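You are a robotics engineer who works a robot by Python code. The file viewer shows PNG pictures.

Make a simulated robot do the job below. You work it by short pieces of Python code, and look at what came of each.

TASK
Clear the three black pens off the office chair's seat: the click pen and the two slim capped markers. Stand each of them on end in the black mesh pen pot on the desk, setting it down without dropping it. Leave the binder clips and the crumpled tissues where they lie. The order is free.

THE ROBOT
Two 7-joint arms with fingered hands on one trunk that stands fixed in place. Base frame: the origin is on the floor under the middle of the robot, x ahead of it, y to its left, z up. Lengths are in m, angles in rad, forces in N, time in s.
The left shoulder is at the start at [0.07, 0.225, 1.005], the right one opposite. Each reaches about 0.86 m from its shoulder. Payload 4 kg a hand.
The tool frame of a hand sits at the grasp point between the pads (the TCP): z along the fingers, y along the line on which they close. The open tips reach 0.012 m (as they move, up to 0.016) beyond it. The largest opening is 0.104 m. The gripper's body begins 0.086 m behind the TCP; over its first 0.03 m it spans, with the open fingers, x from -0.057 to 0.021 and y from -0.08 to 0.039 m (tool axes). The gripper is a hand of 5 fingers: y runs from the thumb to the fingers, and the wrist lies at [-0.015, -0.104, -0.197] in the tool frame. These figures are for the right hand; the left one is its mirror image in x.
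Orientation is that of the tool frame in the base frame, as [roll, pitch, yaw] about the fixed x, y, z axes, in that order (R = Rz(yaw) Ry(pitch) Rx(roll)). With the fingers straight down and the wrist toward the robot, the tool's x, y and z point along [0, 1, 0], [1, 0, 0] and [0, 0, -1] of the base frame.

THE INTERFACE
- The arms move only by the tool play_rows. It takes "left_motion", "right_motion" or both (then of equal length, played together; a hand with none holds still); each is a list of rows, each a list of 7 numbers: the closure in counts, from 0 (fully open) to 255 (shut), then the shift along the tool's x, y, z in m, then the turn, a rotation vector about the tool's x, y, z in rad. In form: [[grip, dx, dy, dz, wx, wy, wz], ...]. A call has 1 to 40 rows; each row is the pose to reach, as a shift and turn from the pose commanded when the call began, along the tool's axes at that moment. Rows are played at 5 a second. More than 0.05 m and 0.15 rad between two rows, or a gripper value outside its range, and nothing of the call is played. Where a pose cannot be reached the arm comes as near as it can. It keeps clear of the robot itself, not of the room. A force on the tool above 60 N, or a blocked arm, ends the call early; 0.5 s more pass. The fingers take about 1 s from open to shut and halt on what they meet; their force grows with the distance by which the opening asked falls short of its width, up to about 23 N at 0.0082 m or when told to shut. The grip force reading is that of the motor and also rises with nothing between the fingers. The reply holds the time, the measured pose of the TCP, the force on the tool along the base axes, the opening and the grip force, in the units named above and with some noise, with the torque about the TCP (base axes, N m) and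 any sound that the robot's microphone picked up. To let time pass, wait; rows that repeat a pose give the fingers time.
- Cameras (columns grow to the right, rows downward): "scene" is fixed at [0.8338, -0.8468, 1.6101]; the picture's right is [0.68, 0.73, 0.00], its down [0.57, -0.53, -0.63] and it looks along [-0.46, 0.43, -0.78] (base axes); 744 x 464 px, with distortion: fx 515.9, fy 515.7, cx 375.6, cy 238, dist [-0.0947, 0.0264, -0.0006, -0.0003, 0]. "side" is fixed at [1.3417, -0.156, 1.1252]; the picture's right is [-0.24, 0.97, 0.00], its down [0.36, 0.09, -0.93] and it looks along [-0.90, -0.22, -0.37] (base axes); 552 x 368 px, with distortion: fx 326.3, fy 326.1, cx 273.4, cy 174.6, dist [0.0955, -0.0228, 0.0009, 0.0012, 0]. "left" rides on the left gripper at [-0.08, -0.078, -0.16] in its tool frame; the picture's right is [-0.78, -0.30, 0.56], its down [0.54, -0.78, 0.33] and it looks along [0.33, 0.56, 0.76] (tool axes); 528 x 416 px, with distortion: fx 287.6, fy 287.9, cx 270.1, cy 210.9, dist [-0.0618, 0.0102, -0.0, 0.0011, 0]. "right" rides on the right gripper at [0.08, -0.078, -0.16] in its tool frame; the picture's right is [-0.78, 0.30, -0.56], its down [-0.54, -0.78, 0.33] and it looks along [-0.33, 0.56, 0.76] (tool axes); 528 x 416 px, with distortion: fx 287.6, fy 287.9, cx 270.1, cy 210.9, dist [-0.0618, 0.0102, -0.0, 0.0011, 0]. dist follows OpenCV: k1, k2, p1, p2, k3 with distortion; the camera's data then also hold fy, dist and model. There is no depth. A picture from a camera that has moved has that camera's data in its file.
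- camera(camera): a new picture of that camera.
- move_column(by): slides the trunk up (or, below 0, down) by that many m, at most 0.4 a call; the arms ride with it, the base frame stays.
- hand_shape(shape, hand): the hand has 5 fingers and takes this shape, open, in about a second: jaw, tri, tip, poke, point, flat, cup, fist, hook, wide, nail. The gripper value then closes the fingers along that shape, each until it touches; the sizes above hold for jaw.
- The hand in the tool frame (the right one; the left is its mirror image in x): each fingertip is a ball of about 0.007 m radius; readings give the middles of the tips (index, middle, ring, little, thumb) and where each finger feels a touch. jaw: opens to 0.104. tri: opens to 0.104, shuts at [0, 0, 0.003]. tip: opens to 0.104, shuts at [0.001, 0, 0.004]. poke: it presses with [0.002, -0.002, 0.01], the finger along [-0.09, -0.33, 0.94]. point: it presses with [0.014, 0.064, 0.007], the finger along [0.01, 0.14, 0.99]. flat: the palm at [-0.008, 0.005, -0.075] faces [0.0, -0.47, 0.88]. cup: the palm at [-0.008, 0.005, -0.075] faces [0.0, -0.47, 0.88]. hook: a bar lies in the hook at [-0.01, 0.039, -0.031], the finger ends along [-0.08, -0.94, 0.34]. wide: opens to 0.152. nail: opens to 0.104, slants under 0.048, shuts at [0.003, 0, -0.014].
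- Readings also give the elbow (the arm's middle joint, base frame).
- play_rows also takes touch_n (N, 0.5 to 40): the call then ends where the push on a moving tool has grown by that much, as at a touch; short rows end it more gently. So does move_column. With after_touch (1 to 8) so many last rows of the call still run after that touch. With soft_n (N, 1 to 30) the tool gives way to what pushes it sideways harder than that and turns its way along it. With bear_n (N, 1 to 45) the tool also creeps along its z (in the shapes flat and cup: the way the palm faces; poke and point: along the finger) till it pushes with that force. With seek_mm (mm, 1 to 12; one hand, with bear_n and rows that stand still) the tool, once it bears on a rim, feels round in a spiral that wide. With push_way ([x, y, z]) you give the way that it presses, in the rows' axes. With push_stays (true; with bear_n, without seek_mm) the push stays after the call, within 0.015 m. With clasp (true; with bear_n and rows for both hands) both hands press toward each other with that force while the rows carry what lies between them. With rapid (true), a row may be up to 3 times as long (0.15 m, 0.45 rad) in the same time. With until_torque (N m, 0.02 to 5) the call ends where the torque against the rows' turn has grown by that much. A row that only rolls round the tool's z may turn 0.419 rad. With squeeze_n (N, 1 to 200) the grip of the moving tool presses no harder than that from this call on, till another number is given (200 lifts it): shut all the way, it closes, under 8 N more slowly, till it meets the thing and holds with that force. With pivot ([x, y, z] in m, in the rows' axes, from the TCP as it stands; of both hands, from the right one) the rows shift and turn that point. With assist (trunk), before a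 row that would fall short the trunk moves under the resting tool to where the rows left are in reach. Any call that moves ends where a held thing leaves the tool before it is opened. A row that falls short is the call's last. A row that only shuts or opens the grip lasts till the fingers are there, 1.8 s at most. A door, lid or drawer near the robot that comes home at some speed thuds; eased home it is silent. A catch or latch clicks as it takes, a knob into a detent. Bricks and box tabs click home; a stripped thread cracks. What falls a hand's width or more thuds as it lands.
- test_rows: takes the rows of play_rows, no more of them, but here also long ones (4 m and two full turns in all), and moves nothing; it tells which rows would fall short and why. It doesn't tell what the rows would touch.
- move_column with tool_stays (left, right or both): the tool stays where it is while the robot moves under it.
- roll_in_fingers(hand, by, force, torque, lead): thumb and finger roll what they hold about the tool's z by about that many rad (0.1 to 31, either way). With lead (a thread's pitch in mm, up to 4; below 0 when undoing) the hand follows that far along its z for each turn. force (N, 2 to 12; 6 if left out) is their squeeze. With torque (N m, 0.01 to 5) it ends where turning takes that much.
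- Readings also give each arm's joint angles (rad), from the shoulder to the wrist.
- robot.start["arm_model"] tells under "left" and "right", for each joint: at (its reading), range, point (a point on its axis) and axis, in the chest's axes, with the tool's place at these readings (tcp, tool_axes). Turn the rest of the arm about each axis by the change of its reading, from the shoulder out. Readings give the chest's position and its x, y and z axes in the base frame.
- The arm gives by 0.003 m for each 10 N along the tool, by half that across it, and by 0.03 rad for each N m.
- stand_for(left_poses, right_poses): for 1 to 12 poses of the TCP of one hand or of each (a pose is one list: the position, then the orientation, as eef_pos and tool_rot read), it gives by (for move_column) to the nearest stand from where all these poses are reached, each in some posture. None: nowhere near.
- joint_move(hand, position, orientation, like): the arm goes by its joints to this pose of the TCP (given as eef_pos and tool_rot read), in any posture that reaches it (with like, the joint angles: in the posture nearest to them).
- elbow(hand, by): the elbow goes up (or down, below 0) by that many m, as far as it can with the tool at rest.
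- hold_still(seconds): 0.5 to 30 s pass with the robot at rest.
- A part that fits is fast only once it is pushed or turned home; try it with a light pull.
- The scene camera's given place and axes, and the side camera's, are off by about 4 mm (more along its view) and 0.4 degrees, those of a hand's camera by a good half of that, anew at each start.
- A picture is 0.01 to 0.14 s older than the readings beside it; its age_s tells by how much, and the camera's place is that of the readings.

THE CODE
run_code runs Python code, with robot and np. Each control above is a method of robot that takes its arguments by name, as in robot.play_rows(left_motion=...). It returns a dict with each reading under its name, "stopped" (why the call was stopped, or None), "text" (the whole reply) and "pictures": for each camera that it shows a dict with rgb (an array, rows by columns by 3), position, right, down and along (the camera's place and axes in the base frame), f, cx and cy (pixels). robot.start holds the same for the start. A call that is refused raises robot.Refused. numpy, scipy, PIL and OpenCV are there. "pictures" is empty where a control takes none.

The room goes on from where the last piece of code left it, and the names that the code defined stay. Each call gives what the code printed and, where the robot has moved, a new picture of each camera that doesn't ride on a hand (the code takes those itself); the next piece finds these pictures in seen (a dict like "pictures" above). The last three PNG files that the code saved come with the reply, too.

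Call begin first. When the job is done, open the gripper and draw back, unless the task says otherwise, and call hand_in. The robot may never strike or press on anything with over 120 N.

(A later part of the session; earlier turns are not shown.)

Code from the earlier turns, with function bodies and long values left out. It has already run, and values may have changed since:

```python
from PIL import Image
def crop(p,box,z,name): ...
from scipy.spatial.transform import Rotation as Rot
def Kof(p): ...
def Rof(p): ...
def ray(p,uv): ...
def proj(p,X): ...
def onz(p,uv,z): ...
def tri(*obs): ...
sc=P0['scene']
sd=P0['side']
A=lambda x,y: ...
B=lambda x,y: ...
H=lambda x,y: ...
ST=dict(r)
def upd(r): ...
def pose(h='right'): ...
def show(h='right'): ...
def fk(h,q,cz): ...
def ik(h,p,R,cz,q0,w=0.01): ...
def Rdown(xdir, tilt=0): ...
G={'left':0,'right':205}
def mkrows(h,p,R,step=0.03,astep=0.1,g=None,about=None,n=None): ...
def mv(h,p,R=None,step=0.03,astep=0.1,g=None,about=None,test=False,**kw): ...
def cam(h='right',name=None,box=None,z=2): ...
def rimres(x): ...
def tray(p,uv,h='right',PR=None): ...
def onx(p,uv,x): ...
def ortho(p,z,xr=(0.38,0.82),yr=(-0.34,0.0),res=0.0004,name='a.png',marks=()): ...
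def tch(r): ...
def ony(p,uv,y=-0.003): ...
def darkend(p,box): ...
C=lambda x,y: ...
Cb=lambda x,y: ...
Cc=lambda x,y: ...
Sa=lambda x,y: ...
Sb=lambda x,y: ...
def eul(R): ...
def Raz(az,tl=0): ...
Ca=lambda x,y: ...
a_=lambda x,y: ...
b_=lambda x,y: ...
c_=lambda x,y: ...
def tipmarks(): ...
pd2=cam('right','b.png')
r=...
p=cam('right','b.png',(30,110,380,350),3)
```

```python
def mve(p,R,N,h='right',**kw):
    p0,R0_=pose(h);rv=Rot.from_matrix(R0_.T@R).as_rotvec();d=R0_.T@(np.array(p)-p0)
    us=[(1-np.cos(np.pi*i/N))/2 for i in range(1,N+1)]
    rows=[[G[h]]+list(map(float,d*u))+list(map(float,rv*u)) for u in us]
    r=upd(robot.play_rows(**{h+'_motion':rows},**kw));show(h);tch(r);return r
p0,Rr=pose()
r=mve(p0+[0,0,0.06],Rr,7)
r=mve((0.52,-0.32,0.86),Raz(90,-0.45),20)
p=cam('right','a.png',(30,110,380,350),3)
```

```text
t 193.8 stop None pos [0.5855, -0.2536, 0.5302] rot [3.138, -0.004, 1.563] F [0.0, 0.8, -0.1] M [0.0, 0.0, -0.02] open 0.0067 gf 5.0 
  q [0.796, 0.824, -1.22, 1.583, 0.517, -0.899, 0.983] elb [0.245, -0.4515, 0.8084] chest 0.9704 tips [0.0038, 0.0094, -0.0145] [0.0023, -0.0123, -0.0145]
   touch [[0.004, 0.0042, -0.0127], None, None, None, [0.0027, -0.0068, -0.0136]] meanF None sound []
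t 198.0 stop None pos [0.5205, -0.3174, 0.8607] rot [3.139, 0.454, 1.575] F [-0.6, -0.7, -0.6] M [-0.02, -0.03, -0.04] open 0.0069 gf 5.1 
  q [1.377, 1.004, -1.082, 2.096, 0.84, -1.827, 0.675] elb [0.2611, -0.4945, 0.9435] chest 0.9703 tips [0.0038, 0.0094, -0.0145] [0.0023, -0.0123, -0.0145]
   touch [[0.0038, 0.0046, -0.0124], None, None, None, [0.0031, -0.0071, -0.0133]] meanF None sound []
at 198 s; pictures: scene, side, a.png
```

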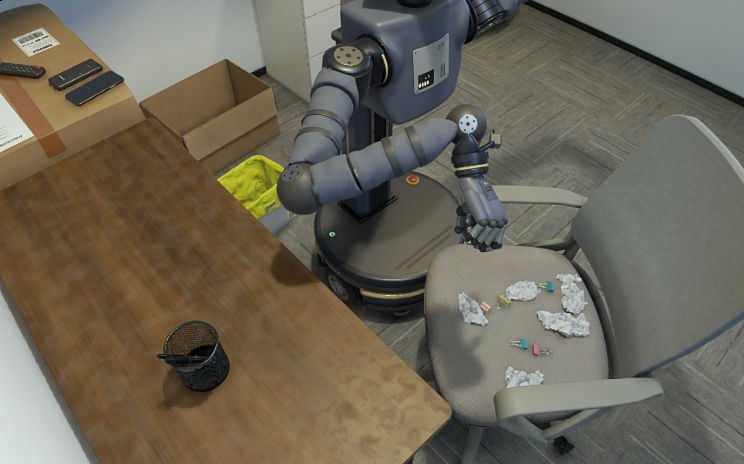

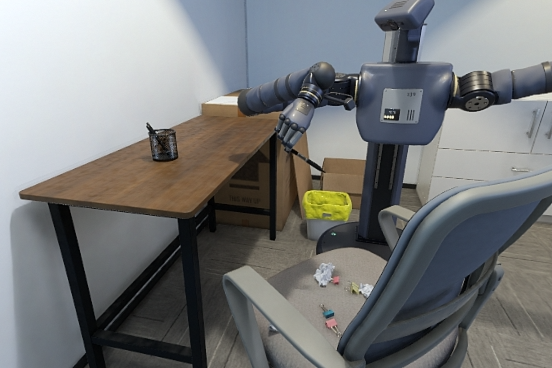

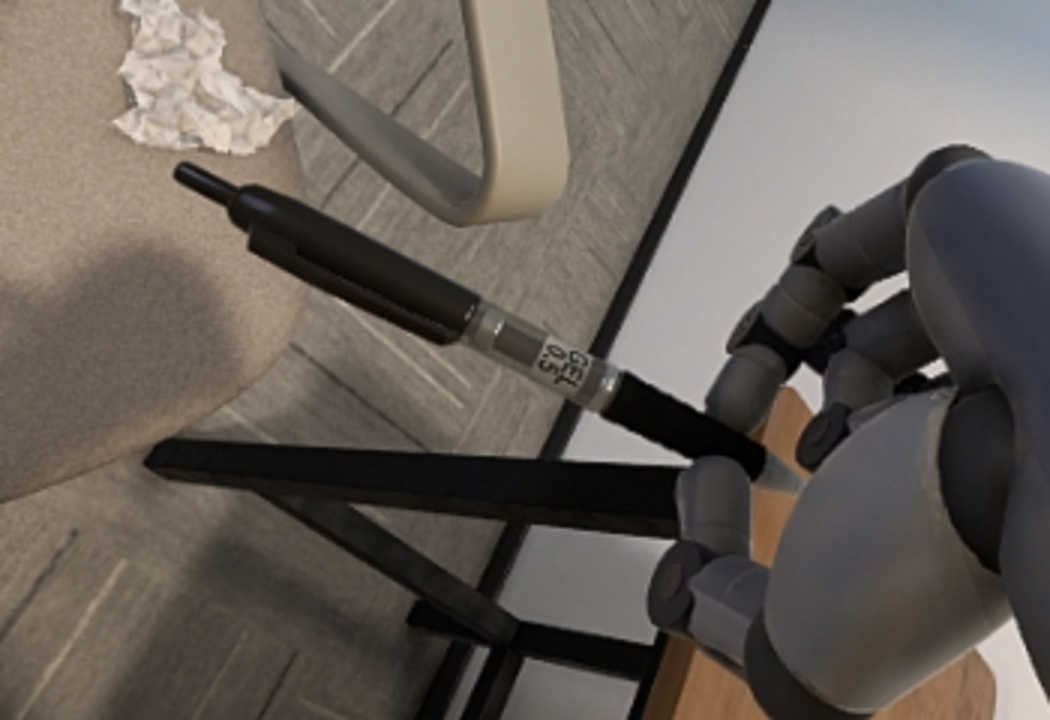

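```python
mv('right',(0.38,-0.62,0.99),Raz(90,-0.95),test=True)
r=mve((0.38,-0.62,0.99),Raz(90,-0.95),17)
r=mve((0.316,-0.812,0.992),Raz(90,-1.15),12)
pb=cam('right','a.png',(0,60,380,350),3)
sdn=cam('side','b.png',(130,60,230,170),9)
scn=cam('scene','c.png',(140,250,270,400),6)
```

```text
every row is in reach
right fingertips at the last pose, as now bent (base frame): [[0.389, -0.607, 0.995], [0.378, -0.579, 1.03], [0.375, -0.583, 1.048], [0.374, -0.586, 1.061], [0.368, -0.607, 0.997]]
t 201.7 stop None pos [0.38, -0.6204, 0.9894] rot [-3.137, 0.943, 1.572] F [0.7, -0.4, -0.7] M [-0.03, 0.0, -0.01] open 0.0069 gf 5.1 
  q [1.445, 1.826, -0.946, 2.101, 0.908, -1.447, -0.141] elb [0.0048, -0.5469, 0.9888] chest 0.9681 tips [0.0038, 0.0094, -0.0145] [0.0023, -0.0123, -0.0145]
   touch [[0.0036, 0.0044, -0.0131], None, None, None, [0.0028, -0.0066, -0.014]] meanF None sound []
t 204.6 stop None pos [0.3162, -0.8133, 0.9927] rot [3.141, 1.156, 1.571] F [1.1, -0.6, -0.6] M [0.01, 0.0, 0.01] open 0.0068 gf 5.2 
  q [1.47, 2.04, -1.154, 1.696, 0.925, -0.852, -0.571] elb [-0.0611, -0.5287, 0.9871] chest 0.9666 tips [0.0038, 0.0094, -0.0145] [0.0023, -0.0123, -0.0145]
   touch [[0.0043, 0.0036, -0.0132], None, None, None, [0.0029, -0.0068, -0.0144]] meanF None sound []
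at 205 s; pictures: scene, side, a.png, b.png, c.png
```

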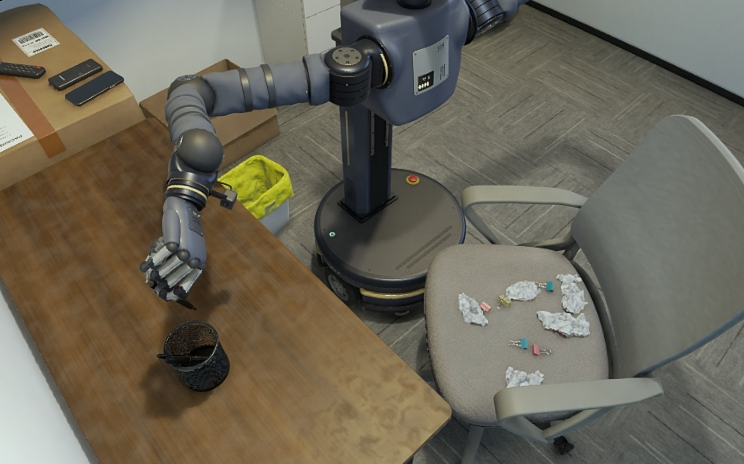

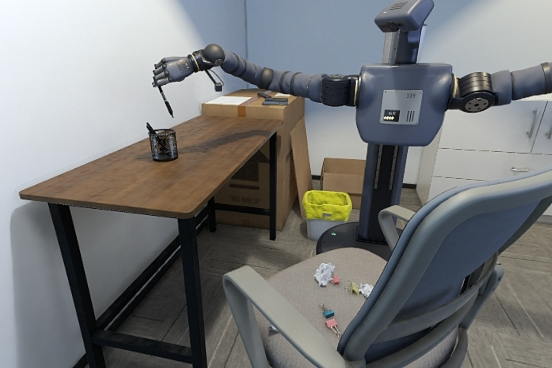

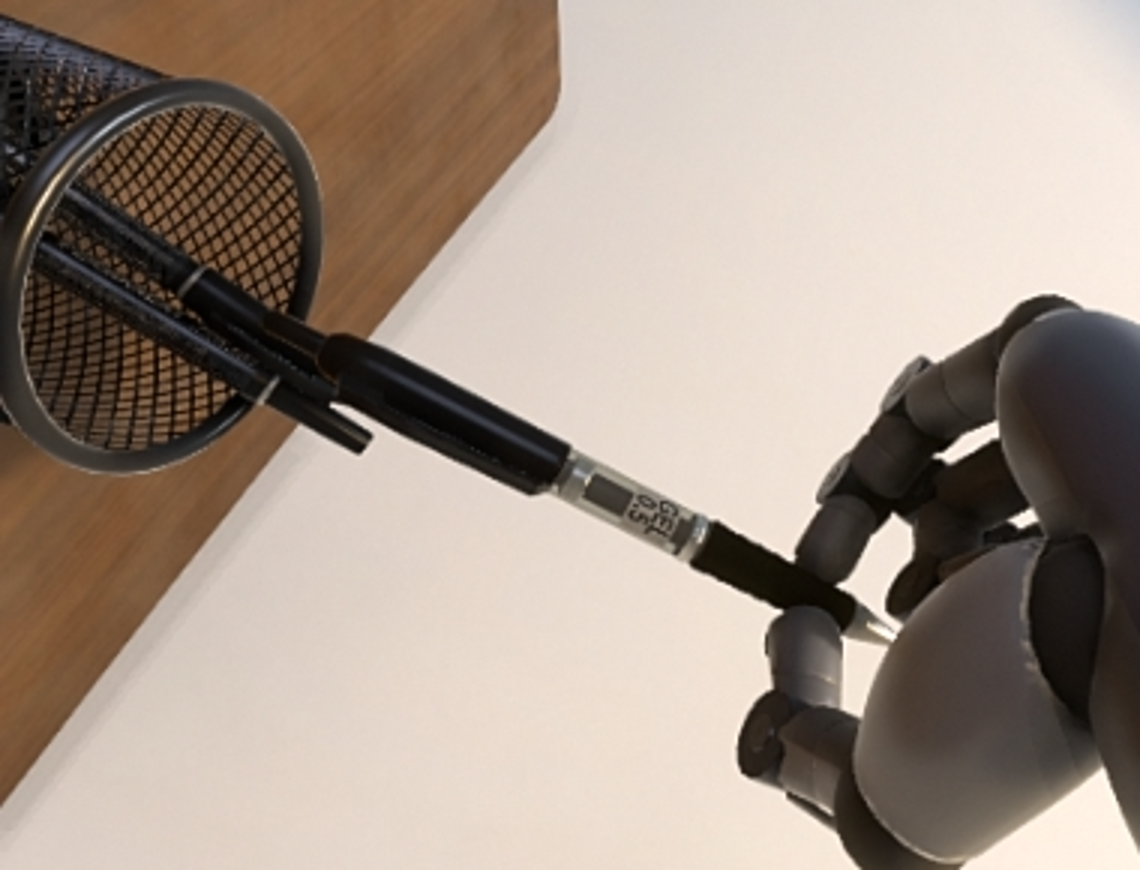

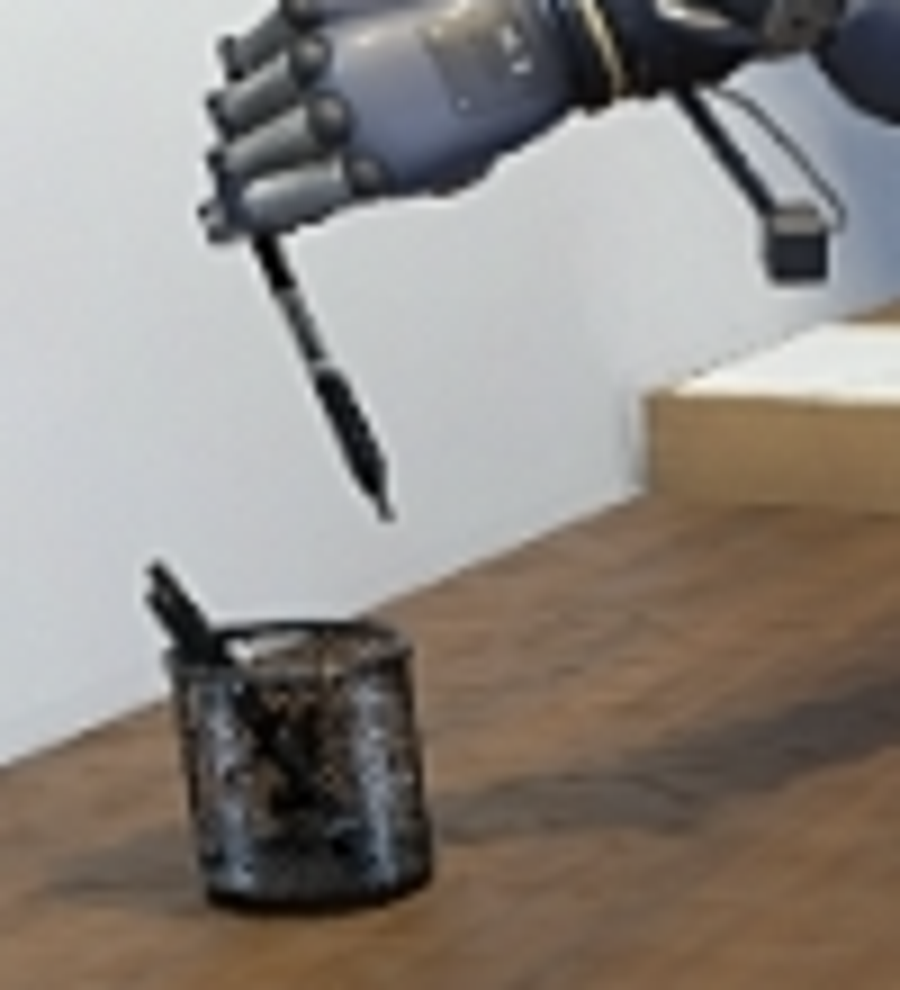

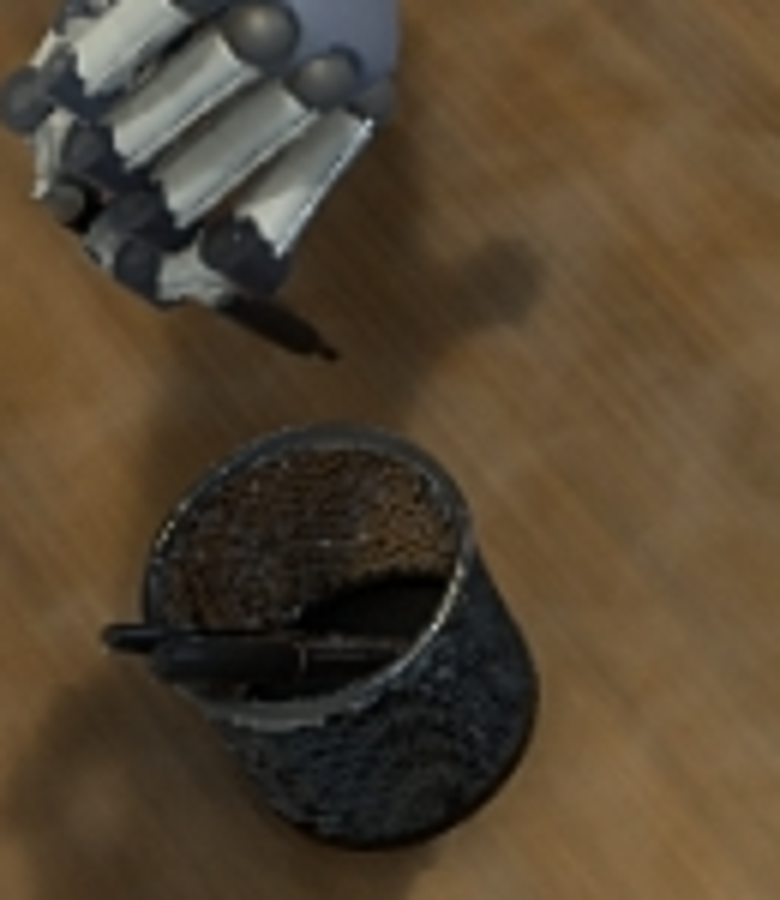

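```python
E,e=tri((pb,Ca(268,320)),(sdn,Cb(390,518)),(scn,Cc(336,356)));print('E',E,e)
p0,Rr=pose();Et=Rr.T@(E-p0);PIN=np.array([0.0035,-0.0015,-0.0135]);pin=p0+Rr@PIN;print('pinch',pin,'len',np.linalg.norm(E-pin),'tool',Et)
q=np.array(ST['right_joint angles'])
for tl in (-1.2,-1.28,-1.35):
    R_=Raz(90,tl);P=np.array([0.314,-0.785,0.745])-R_@Et
    qq,e=ik('right',P,R_,0.9666,q);pts=fk('right',qq,0.9666)[2]
    print(tl,'pinch',P+R_@PIN,'thenar',P+R_@[0.024,-0.03,-0.07],'cam',P+R_@[0.08,-0.078,-0.16],qq.round(2),round(e,3),pts[3],pts[5])
```

```text
E [ 0.3113 -0.7673  0.8841] [0.0021, 0.0017, 0.0012]
pinch [ 0.3147 -0.7995  0.9949] len 0.11546205962656785 tool [ 0.1179 -0.0049  0.0017]
-1.2 pinch [ 0.3174 -0.8123  0.8571] thenar [ 0.2889 -0.7522  0.8585] cam [ 0.2409 -0.648   0.8389] [ 1.71  2.07 -1.71  1.72  0.45 -0.61 -0.2 ] 0.0 [-0.0702 -0.5234  0.9449] [ 0.2145 -0.6478  0.9409]
-1.28 pinch [ 0.3174 -0.8033  0.859 ] thenar [ 0.2889 -0.7433  0.8555] cam [ 0.2409 -0.641   0.8277] [ 1.79  2.1  -1.78  1.78  0.29 -0.64 -0.16] 0.0 [-0.075  -0.5197  0.9299] [ 0.2145 -0.6325  0.9293]
-1.35 pinch [ 0.3174 -0.7952  0.86  ] thenar [ 0.2889 -0.7356  0.8523] cam [ 0.2409 -0.6355  0.8174] [ 1.86  2.12 -1.84  1.82  0.16 -0.66 -0.12] 0.0 [-0.0783 -0.516   0.9166] [ 0.2145 -0.62    0.9182]
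at 205 s; pictures: none, as the robot has not moved
```

```python
R_=Raz(90,-1.22)
r=mve(np.array([0.313,-0.786,0.865])-R_@Et,R_,7)
p0,Rr=pose();print(p0+Rr@Et)
r=mv('right',(0.313,-0.786,0.757),R_,about=Et,step=0.005,touch_n=2);tch(r)
p0,Rr=pose();print(p0+Rr@Et)
pb=cam('right','a.png',(0,60,380,350),3)
sdn=cam('side','b.png',(130,80,230,170),9)
```

```text
t 206.4 stop None pos [0.3169, -0.824, 0.9773] rot [3.128, 1.22, 1.558] F [0.5, 0.2, -0.4] M [-0.01, 0.01, -0.01] open 0.0063 gf 4.7 
  q [1.484, 2.053, -1.25, 1.703, 0.801, -0.754, -0.496] elb [-0.0642, -0.5281, 0.9852] chest 0.9666 tips [0.0038, 0.0094, -0.0145] [0.0023, -0.0123, -0.0145]
   touch [[0.0027, 0.0037, -0.0129], None, None, None, [0.0022, -0.0055, -0.0137]] meanF None sound []
[ 0.3126 -0.7851  0.866 ]
t 211.2 stop None pos [0.3177, -0.825, 0.8689] rot [-3.138, 1.215, 1.575] F [0.7, 0.6, 0.8] M [0.01, 0.0, 0.02] open 0.006 gf 5.3 
  q [1.611, 2.075, -1.639, 1.737, 0.44, -0.602, -0.159] elb [-0.0712, -0.5202, 0.9589] chest 0.9678 tips [0.0038, 0.0094, -0.0145] [0.0023, -0.0123, -0.0145]
   touch [[0.0026, 0.0041, -0.0123], None, None, None, [0.0037, -0.0064, -0.0136]] meanF None sound []
[ 0.3127 -0.7855  0.7578]
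at 211 s; pictures: scene, side, a.png, b.png
```

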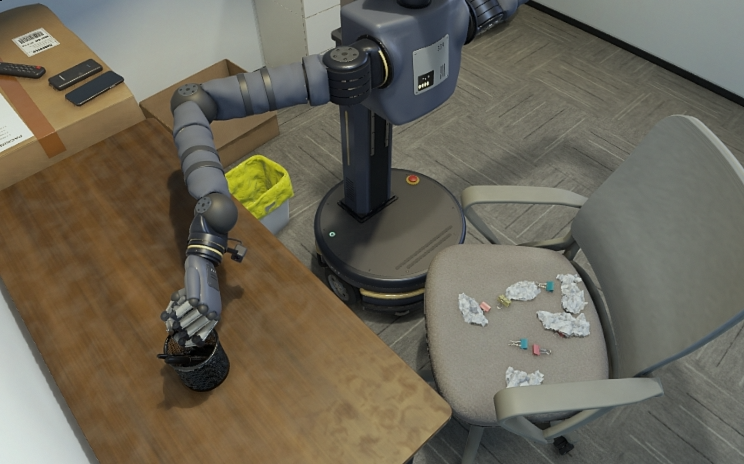

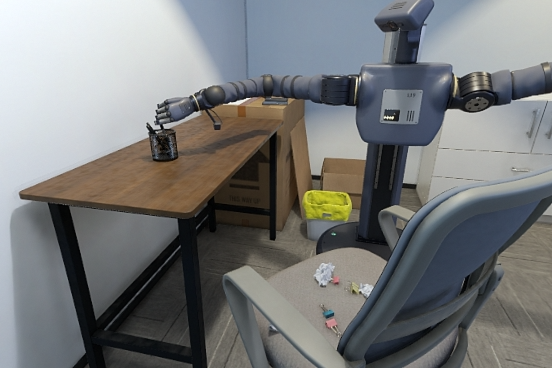

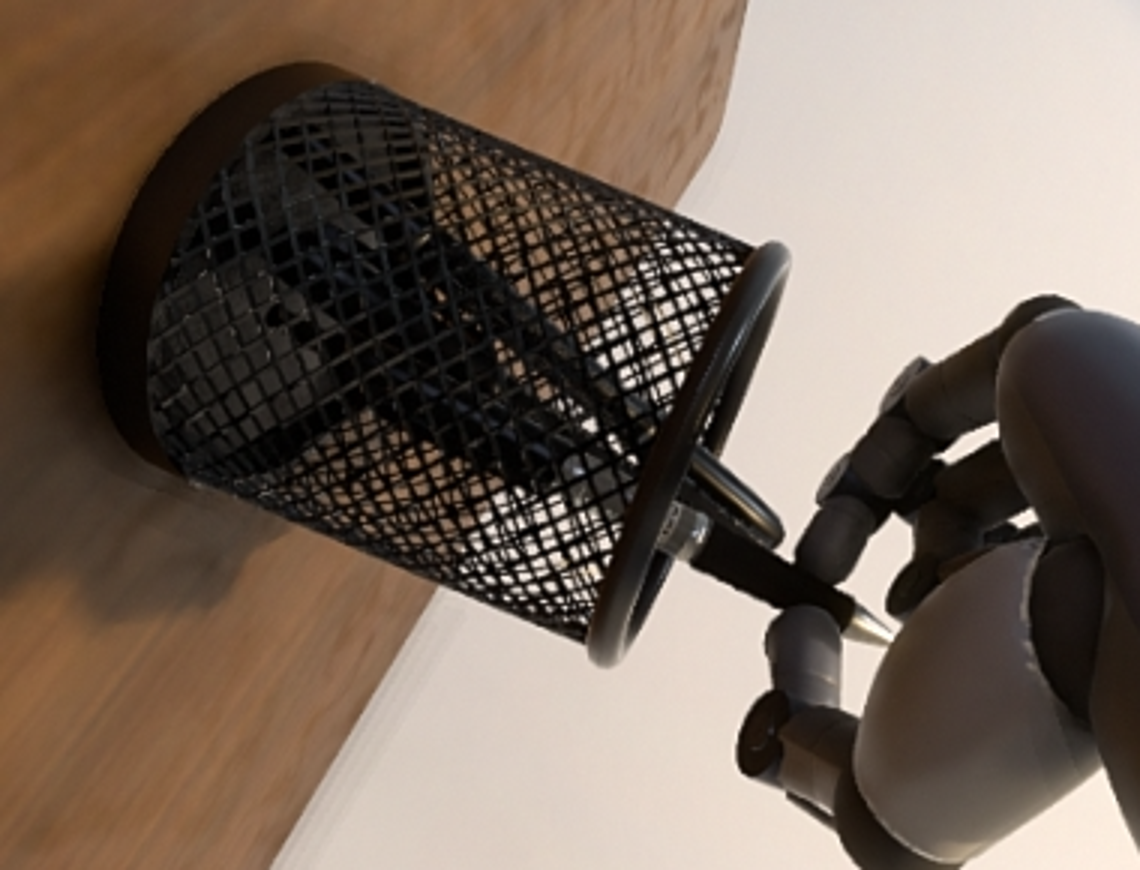

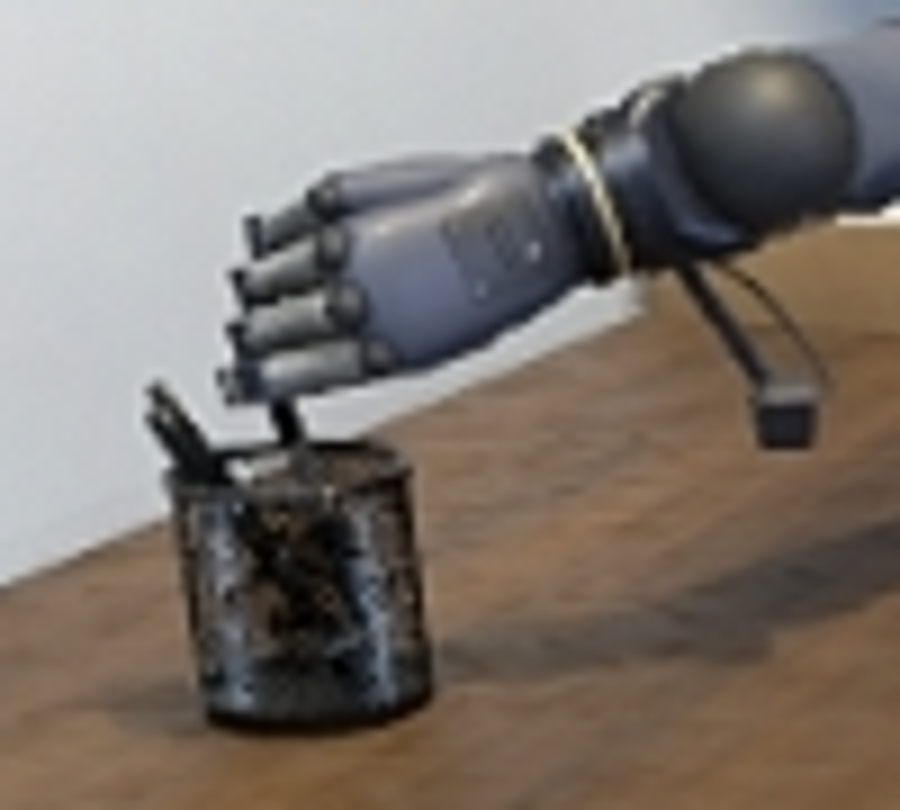

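```python
p0,Rr=pose()
r=mv('right',p0+[0,0,-0.019],None,step=0.0012,touch_n=1.1);tch(r)
r=upd(robot.hold_still(seconds=0.6));show();tch(r)
p0,Rr=pose();print(p0+Rr@Et)
pb=cam('right','a.png',(0,60,380,350),3)
sdn=cam('side','b.png',(130,80,230,170),9)
```

```text
t 214.4 stop stopped in row 13 (right hand): the force on the tool changed by as much as was asked; the commanded pose now lies on the row's line, as far along as the tool got pos [0.3173, -0.8254, 0.8549] rot [-3.138, 1.214, 1.574] F [0.1, -1.2, 1.3] M [0.07, 0.03, -0.01] open 0.006 gf 4.4 
  q [1.674, 2.077, -1.712, 1.731, 0.394, -0.595, -0.14] elb [-0.0717, -0.5234, 0.9495] chest 0.9691 tips [0.0038, 0.0094, -0.0145] [0.0023, -0.0123, -0.0145]
   touch [[0.0044, 0.0039, -0.0133], None, None, None, [0.0031, -0.0065, -0.0143]] meanF None sound []
t 215.0 stop None pos [0.3174, -0.8254, 0.8549] rot [-3.138, 1.214, 1.574] F [-0.6, -0.4, 0.4] M [0.01, -0.01, 0.01] open 0.006 gf 5.5 
  q [1.672, 2.077, -1.712, 1.731, 0.394, -0.595, -0.14] elb [-0.0717, -0.5234, 0.9495] chest 0.9691 tips [0.0038, 0.0094, -0.0145] [0.0023, -0.0123, -0.0145]
   touch [[0.0047, 0.0039, -0.013], None, None, None, [0.003, -0.0072, -0.0142]] meanF [0.1, -0.28, 1.05] sound []
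[ 0.3124 -0.7858  0.7438]
at 215 s; pictures: scene, side, a.png, b.png
```

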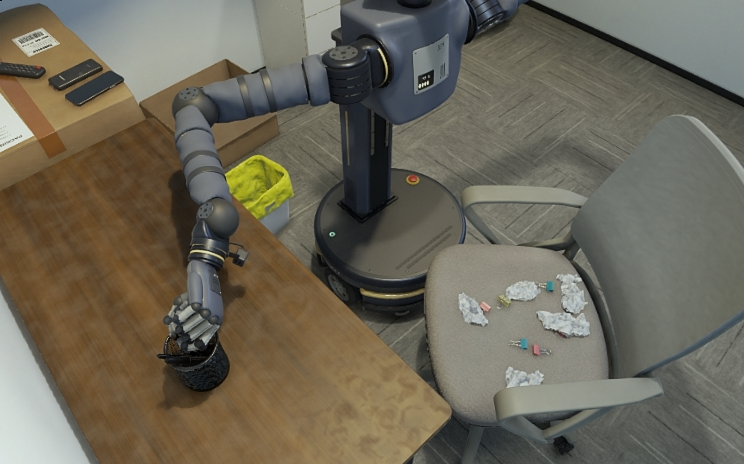

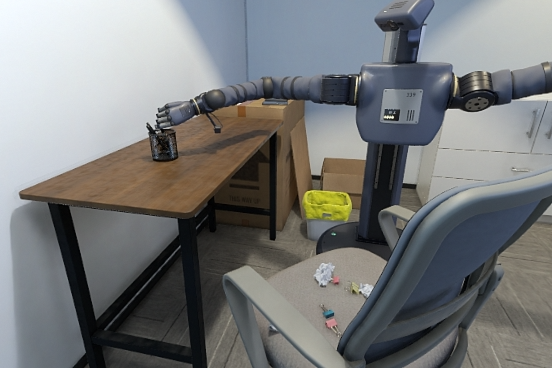

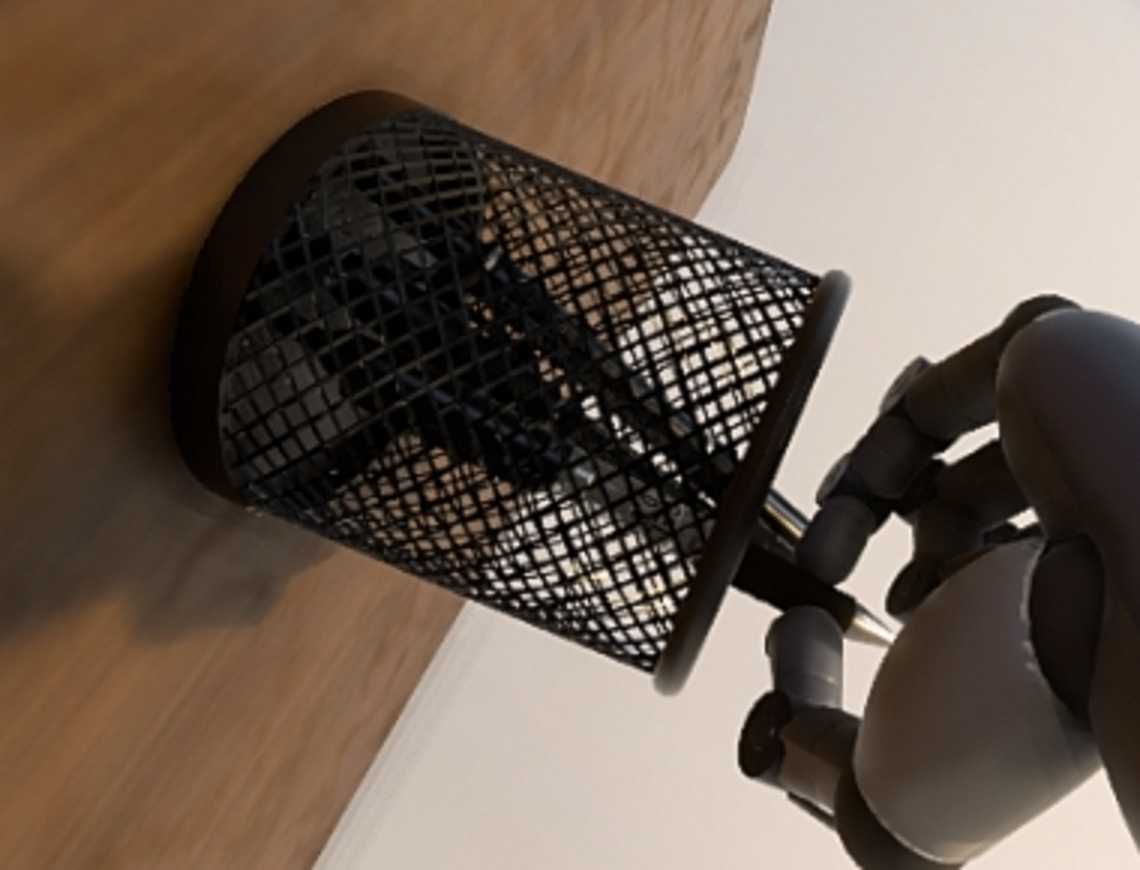

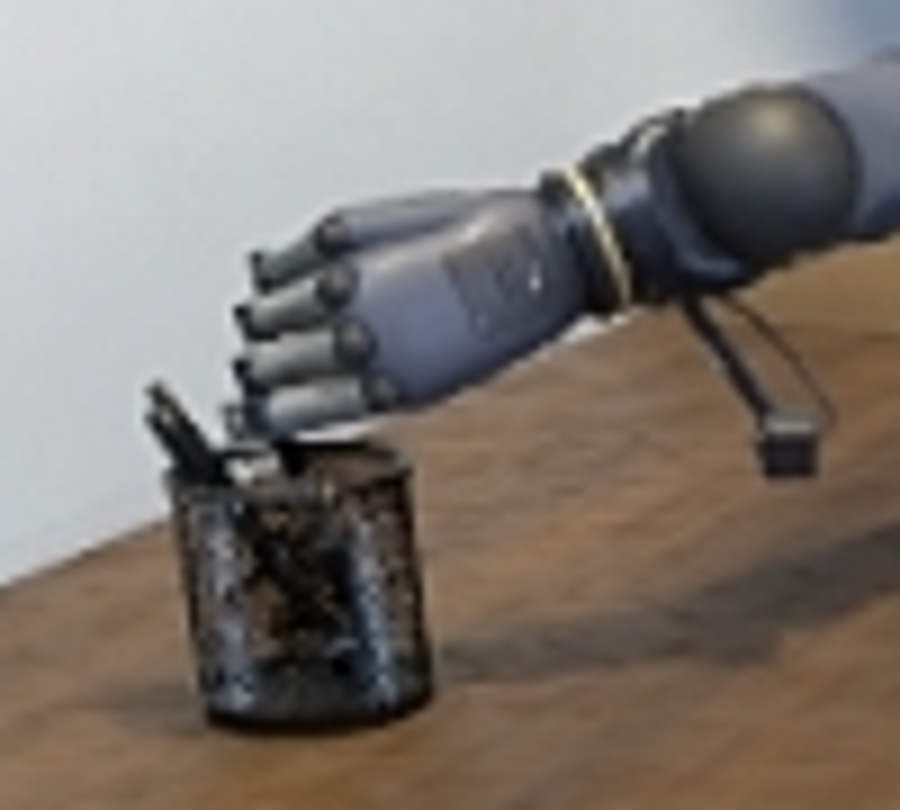

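```python
r=upd(robot.play_rows(right_motion=[[g,0,0,0,0,0,0] for g in (234,222,212,202,202,202)]));G['right']=202;show();tch(r)
pb=cam('right','a.png',(0,60,380,350),3)
p0,Rr=pose()
r=mv('right',p0+[0,0.02,0.065],None,step=0.008);tch(r)
r=mv('right',(0.335,-0.78,0.96),Raz(90,-0.9),step=0.01,astep=0.05);tch(r)
pb=cam('right','b.png',(0,60,380,350),3)
```

```text
t 216.9 stop None pos [0.3174, -0.8254, 0.8547] rot [-3.138, 1.214, 1.574] F [0.6, -0.1, -0.4] M [-0.04, 0.03, 0.0] open 0.0217 gf 0.0 
  q [1.674, 2.077, -1.712, 1.731, 0.393, -0.595, -0.14] elb [-0.072, -0.5223, 0.9525] chest 0.9691 tips [0.003, 0.017, -0.0141] [0.0013, -0.019, -0.0151]
   touch None meanF [-0.12, -0.28, 0.3] sound []
t 219.1 stop None pos [0.3173, -0.8049, 0.9209] rot [-3.129, 1.218, 1.584] F [0.3, 0.6, 0.2] M [0.01, -0.02, 0.0] open 0.0217 gf 0.1 
  q [1.555, 2.094, -1.461, 1.815, 0.595, -0.716, -0.284] elb [-0.078, -0.5213, 0.9732] chest 0.9691 tips [0.003, 0.017, -0.0141] [0.0013, -0.019, -0.0151]
   touch None meanF None sound []
t 221.0 stop None pos [0.3372, -0.7799, 0.9579] rot [3.14, 0.901, 1.571] F [0.1, -0.1, 0.2] M [0.02, 0.0, 0.02] open 0.0217 gf 0.0 
  q [1.464, 1.974, -1.112, 1.67, 1.114, -1.009, -0.536] elb [-0.0416, -0.5356, 0.9838] chest 0.9637 tips [0.003, 0.017, -0.0141] [0.0013, -0.019, -0.0151]
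   touch None meanF None sound []
at 221 s; pictures: scene, side, a.png, b.png
```

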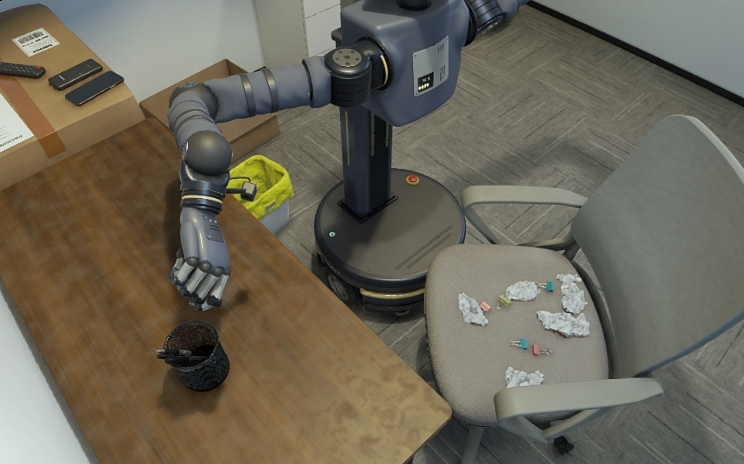

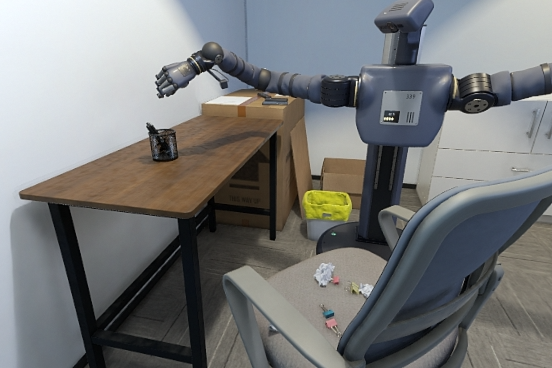

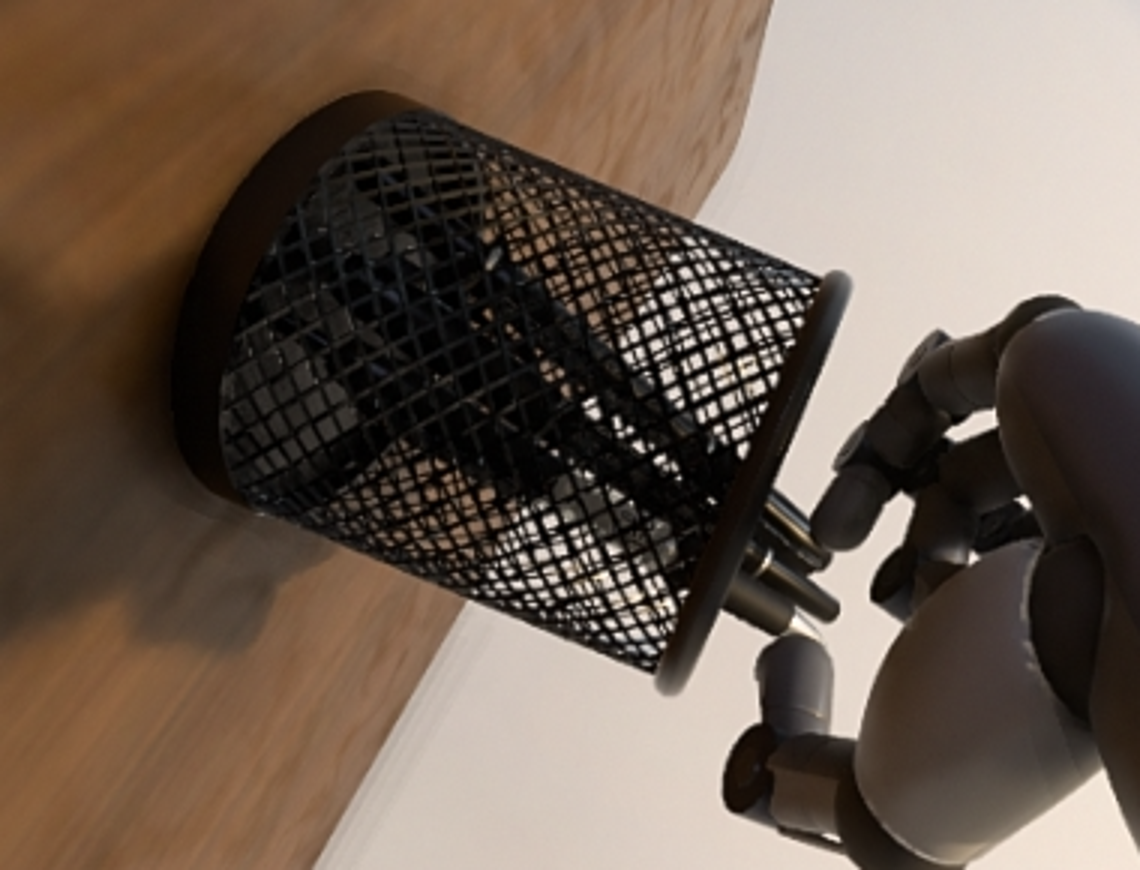

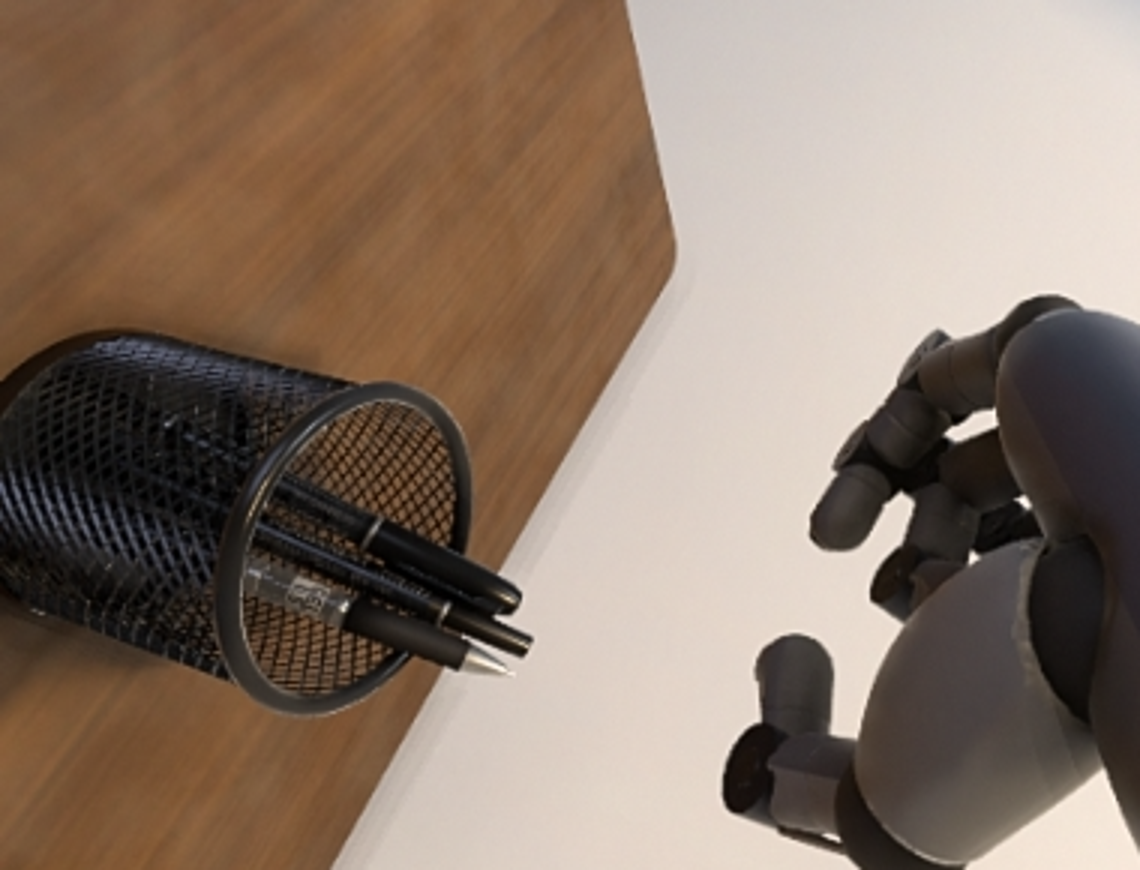

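```python
r=mv('right',(0.38,-0.52,1.02),Raz(90,-0.3),step=0.025)
r=upd(robot.hand_shape(shape='jaw',hand='right'))
r=upd(robot.play_rows(right_motion=[[0,0,0,0,0,0,0]]*3));G['right']=0
r=upd(robot.hold_still(seconds=3));show()
scn=cam('scene');sdn=cam('side')
def pair(a,b,box,z,name):
    ims=[Image.fromarray(p['rgb']).crop(box) for p in (a,b)];w,h=ims[0].size
    o=Image.new('RGB',(2*w*z,h*z))
    for i,m in enumerate(ims):o.paste(m.resize((w*z,h*z),Image.BICUBIC),(i*w*z,0))
    o.save(name)
pair(sc,scn,(420,230,620,430),4,'a.png');pair(sc,scn,(145,305,245,405),7,'b.png');pair(sd,sdn,(135,112,190,170),12,'c.png')
```

```text
t 223.5 stop None pos [0.3799, -0.5207, 1.0208] rot [-3.138, 0.3, 1.571] F [0.8, 0.7, 1.0] M [0.01, 0.01, -0.05] open 0.0217 gf 0.3 
  q [1.548, 1.559, -0.66, 1.885, 1.398, -1.857, 0.089] elb [0.0842, -0.5579, 0.9834] chest 0.9649 tips [0.003, 0.017, -0.0141] [0.0013, -0.019, -0.0151]
t 228.2 stop None pos [0.379, -0.5213, 1.0208] rot [-3.138, 0.298, 1.571] F [0.7, -0.1, 0.9] M [-0.01, -0.02, -0.02] open 0.1012 gf 0.0 
  q [1.548, 1.56, -0.66, 1.885, 1.398, -1.857, 0.087] elb [0.0842, -0.5579, 0.9834] chest 0.9649 tips [0.0062, 0.0581, 0.0027] [-0.0001, -0.059, 0.0022]
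at 228 s; pictures: scene, side, a.png, b.png, c.png
```

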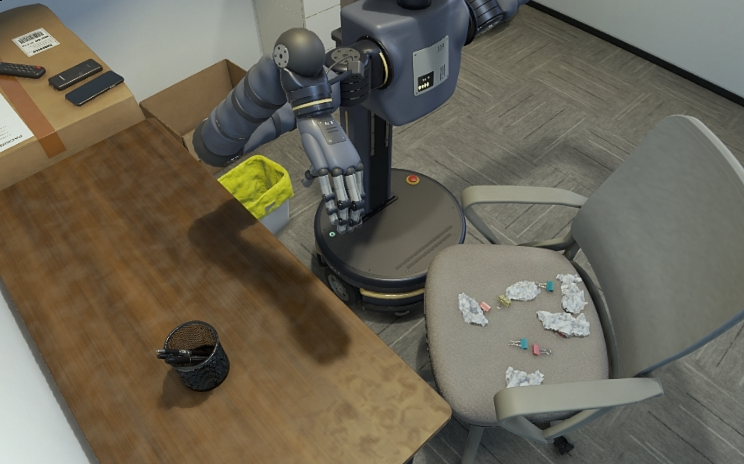

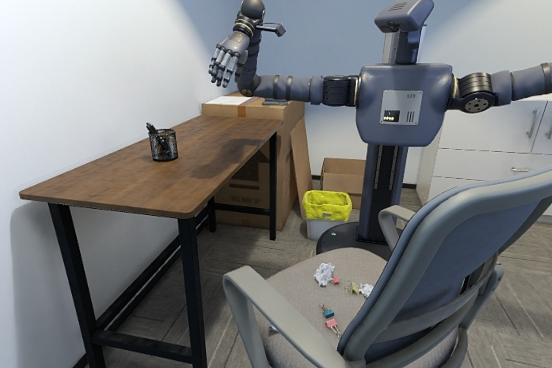

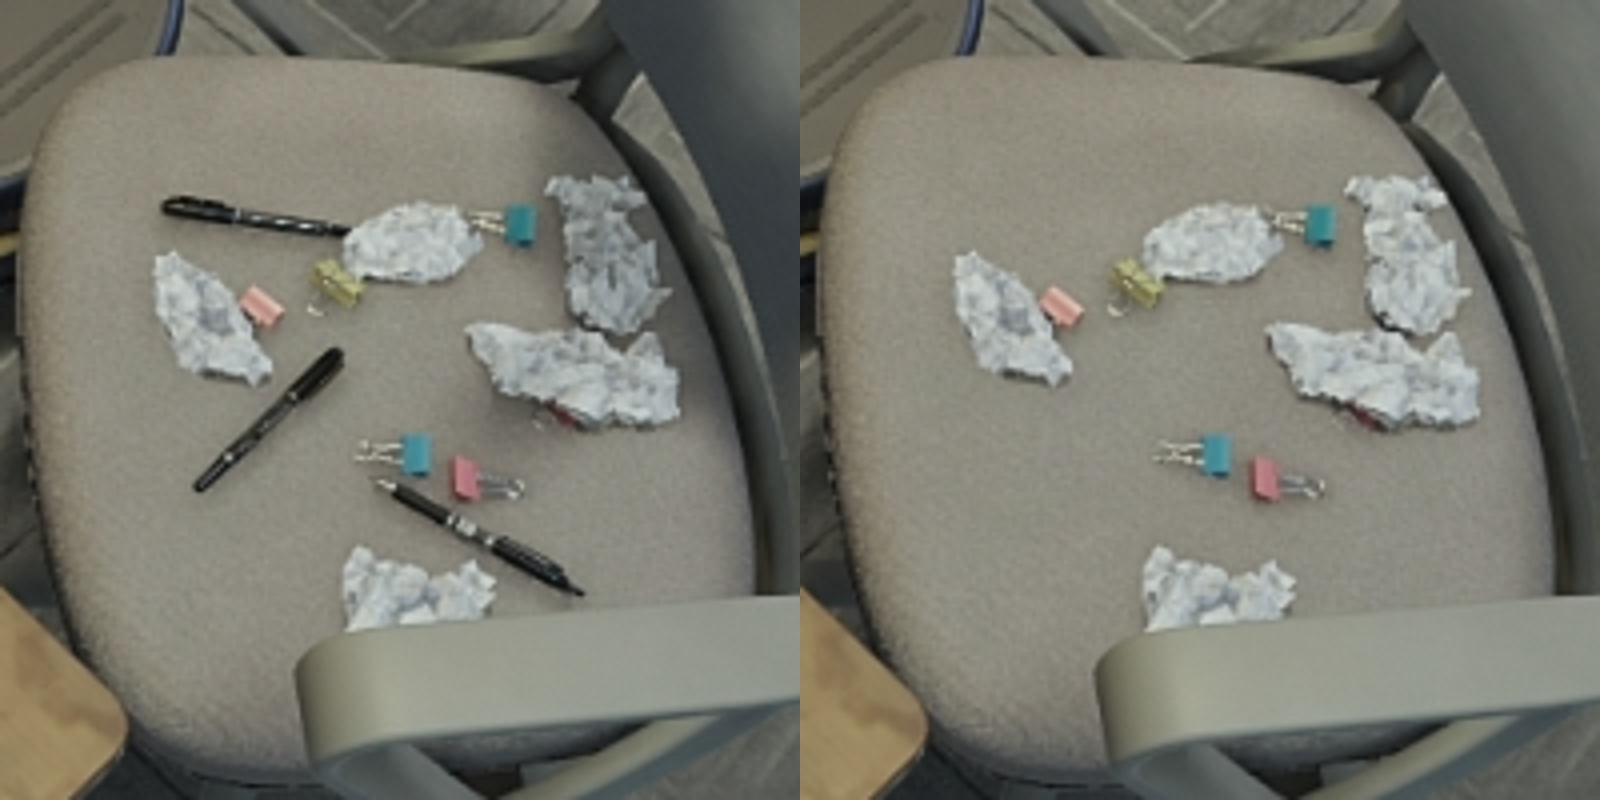

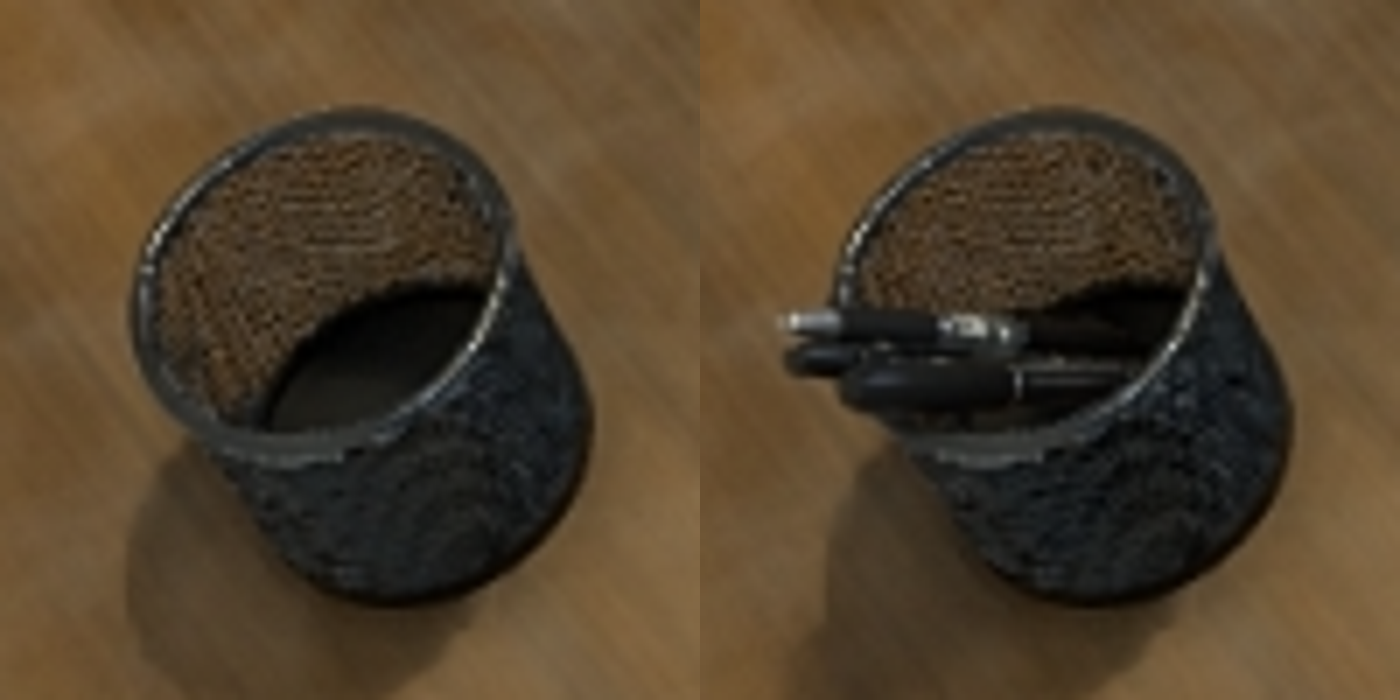

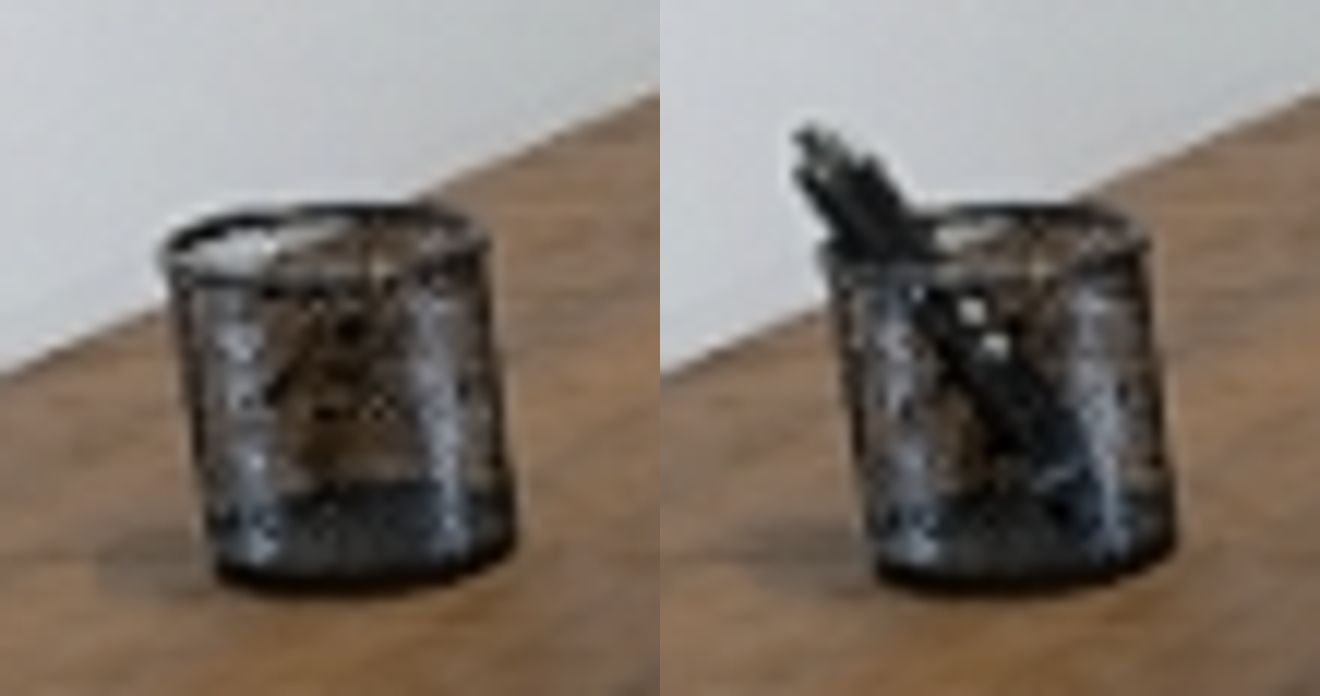

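Request:
hand_in()

```text
Handed in.
```

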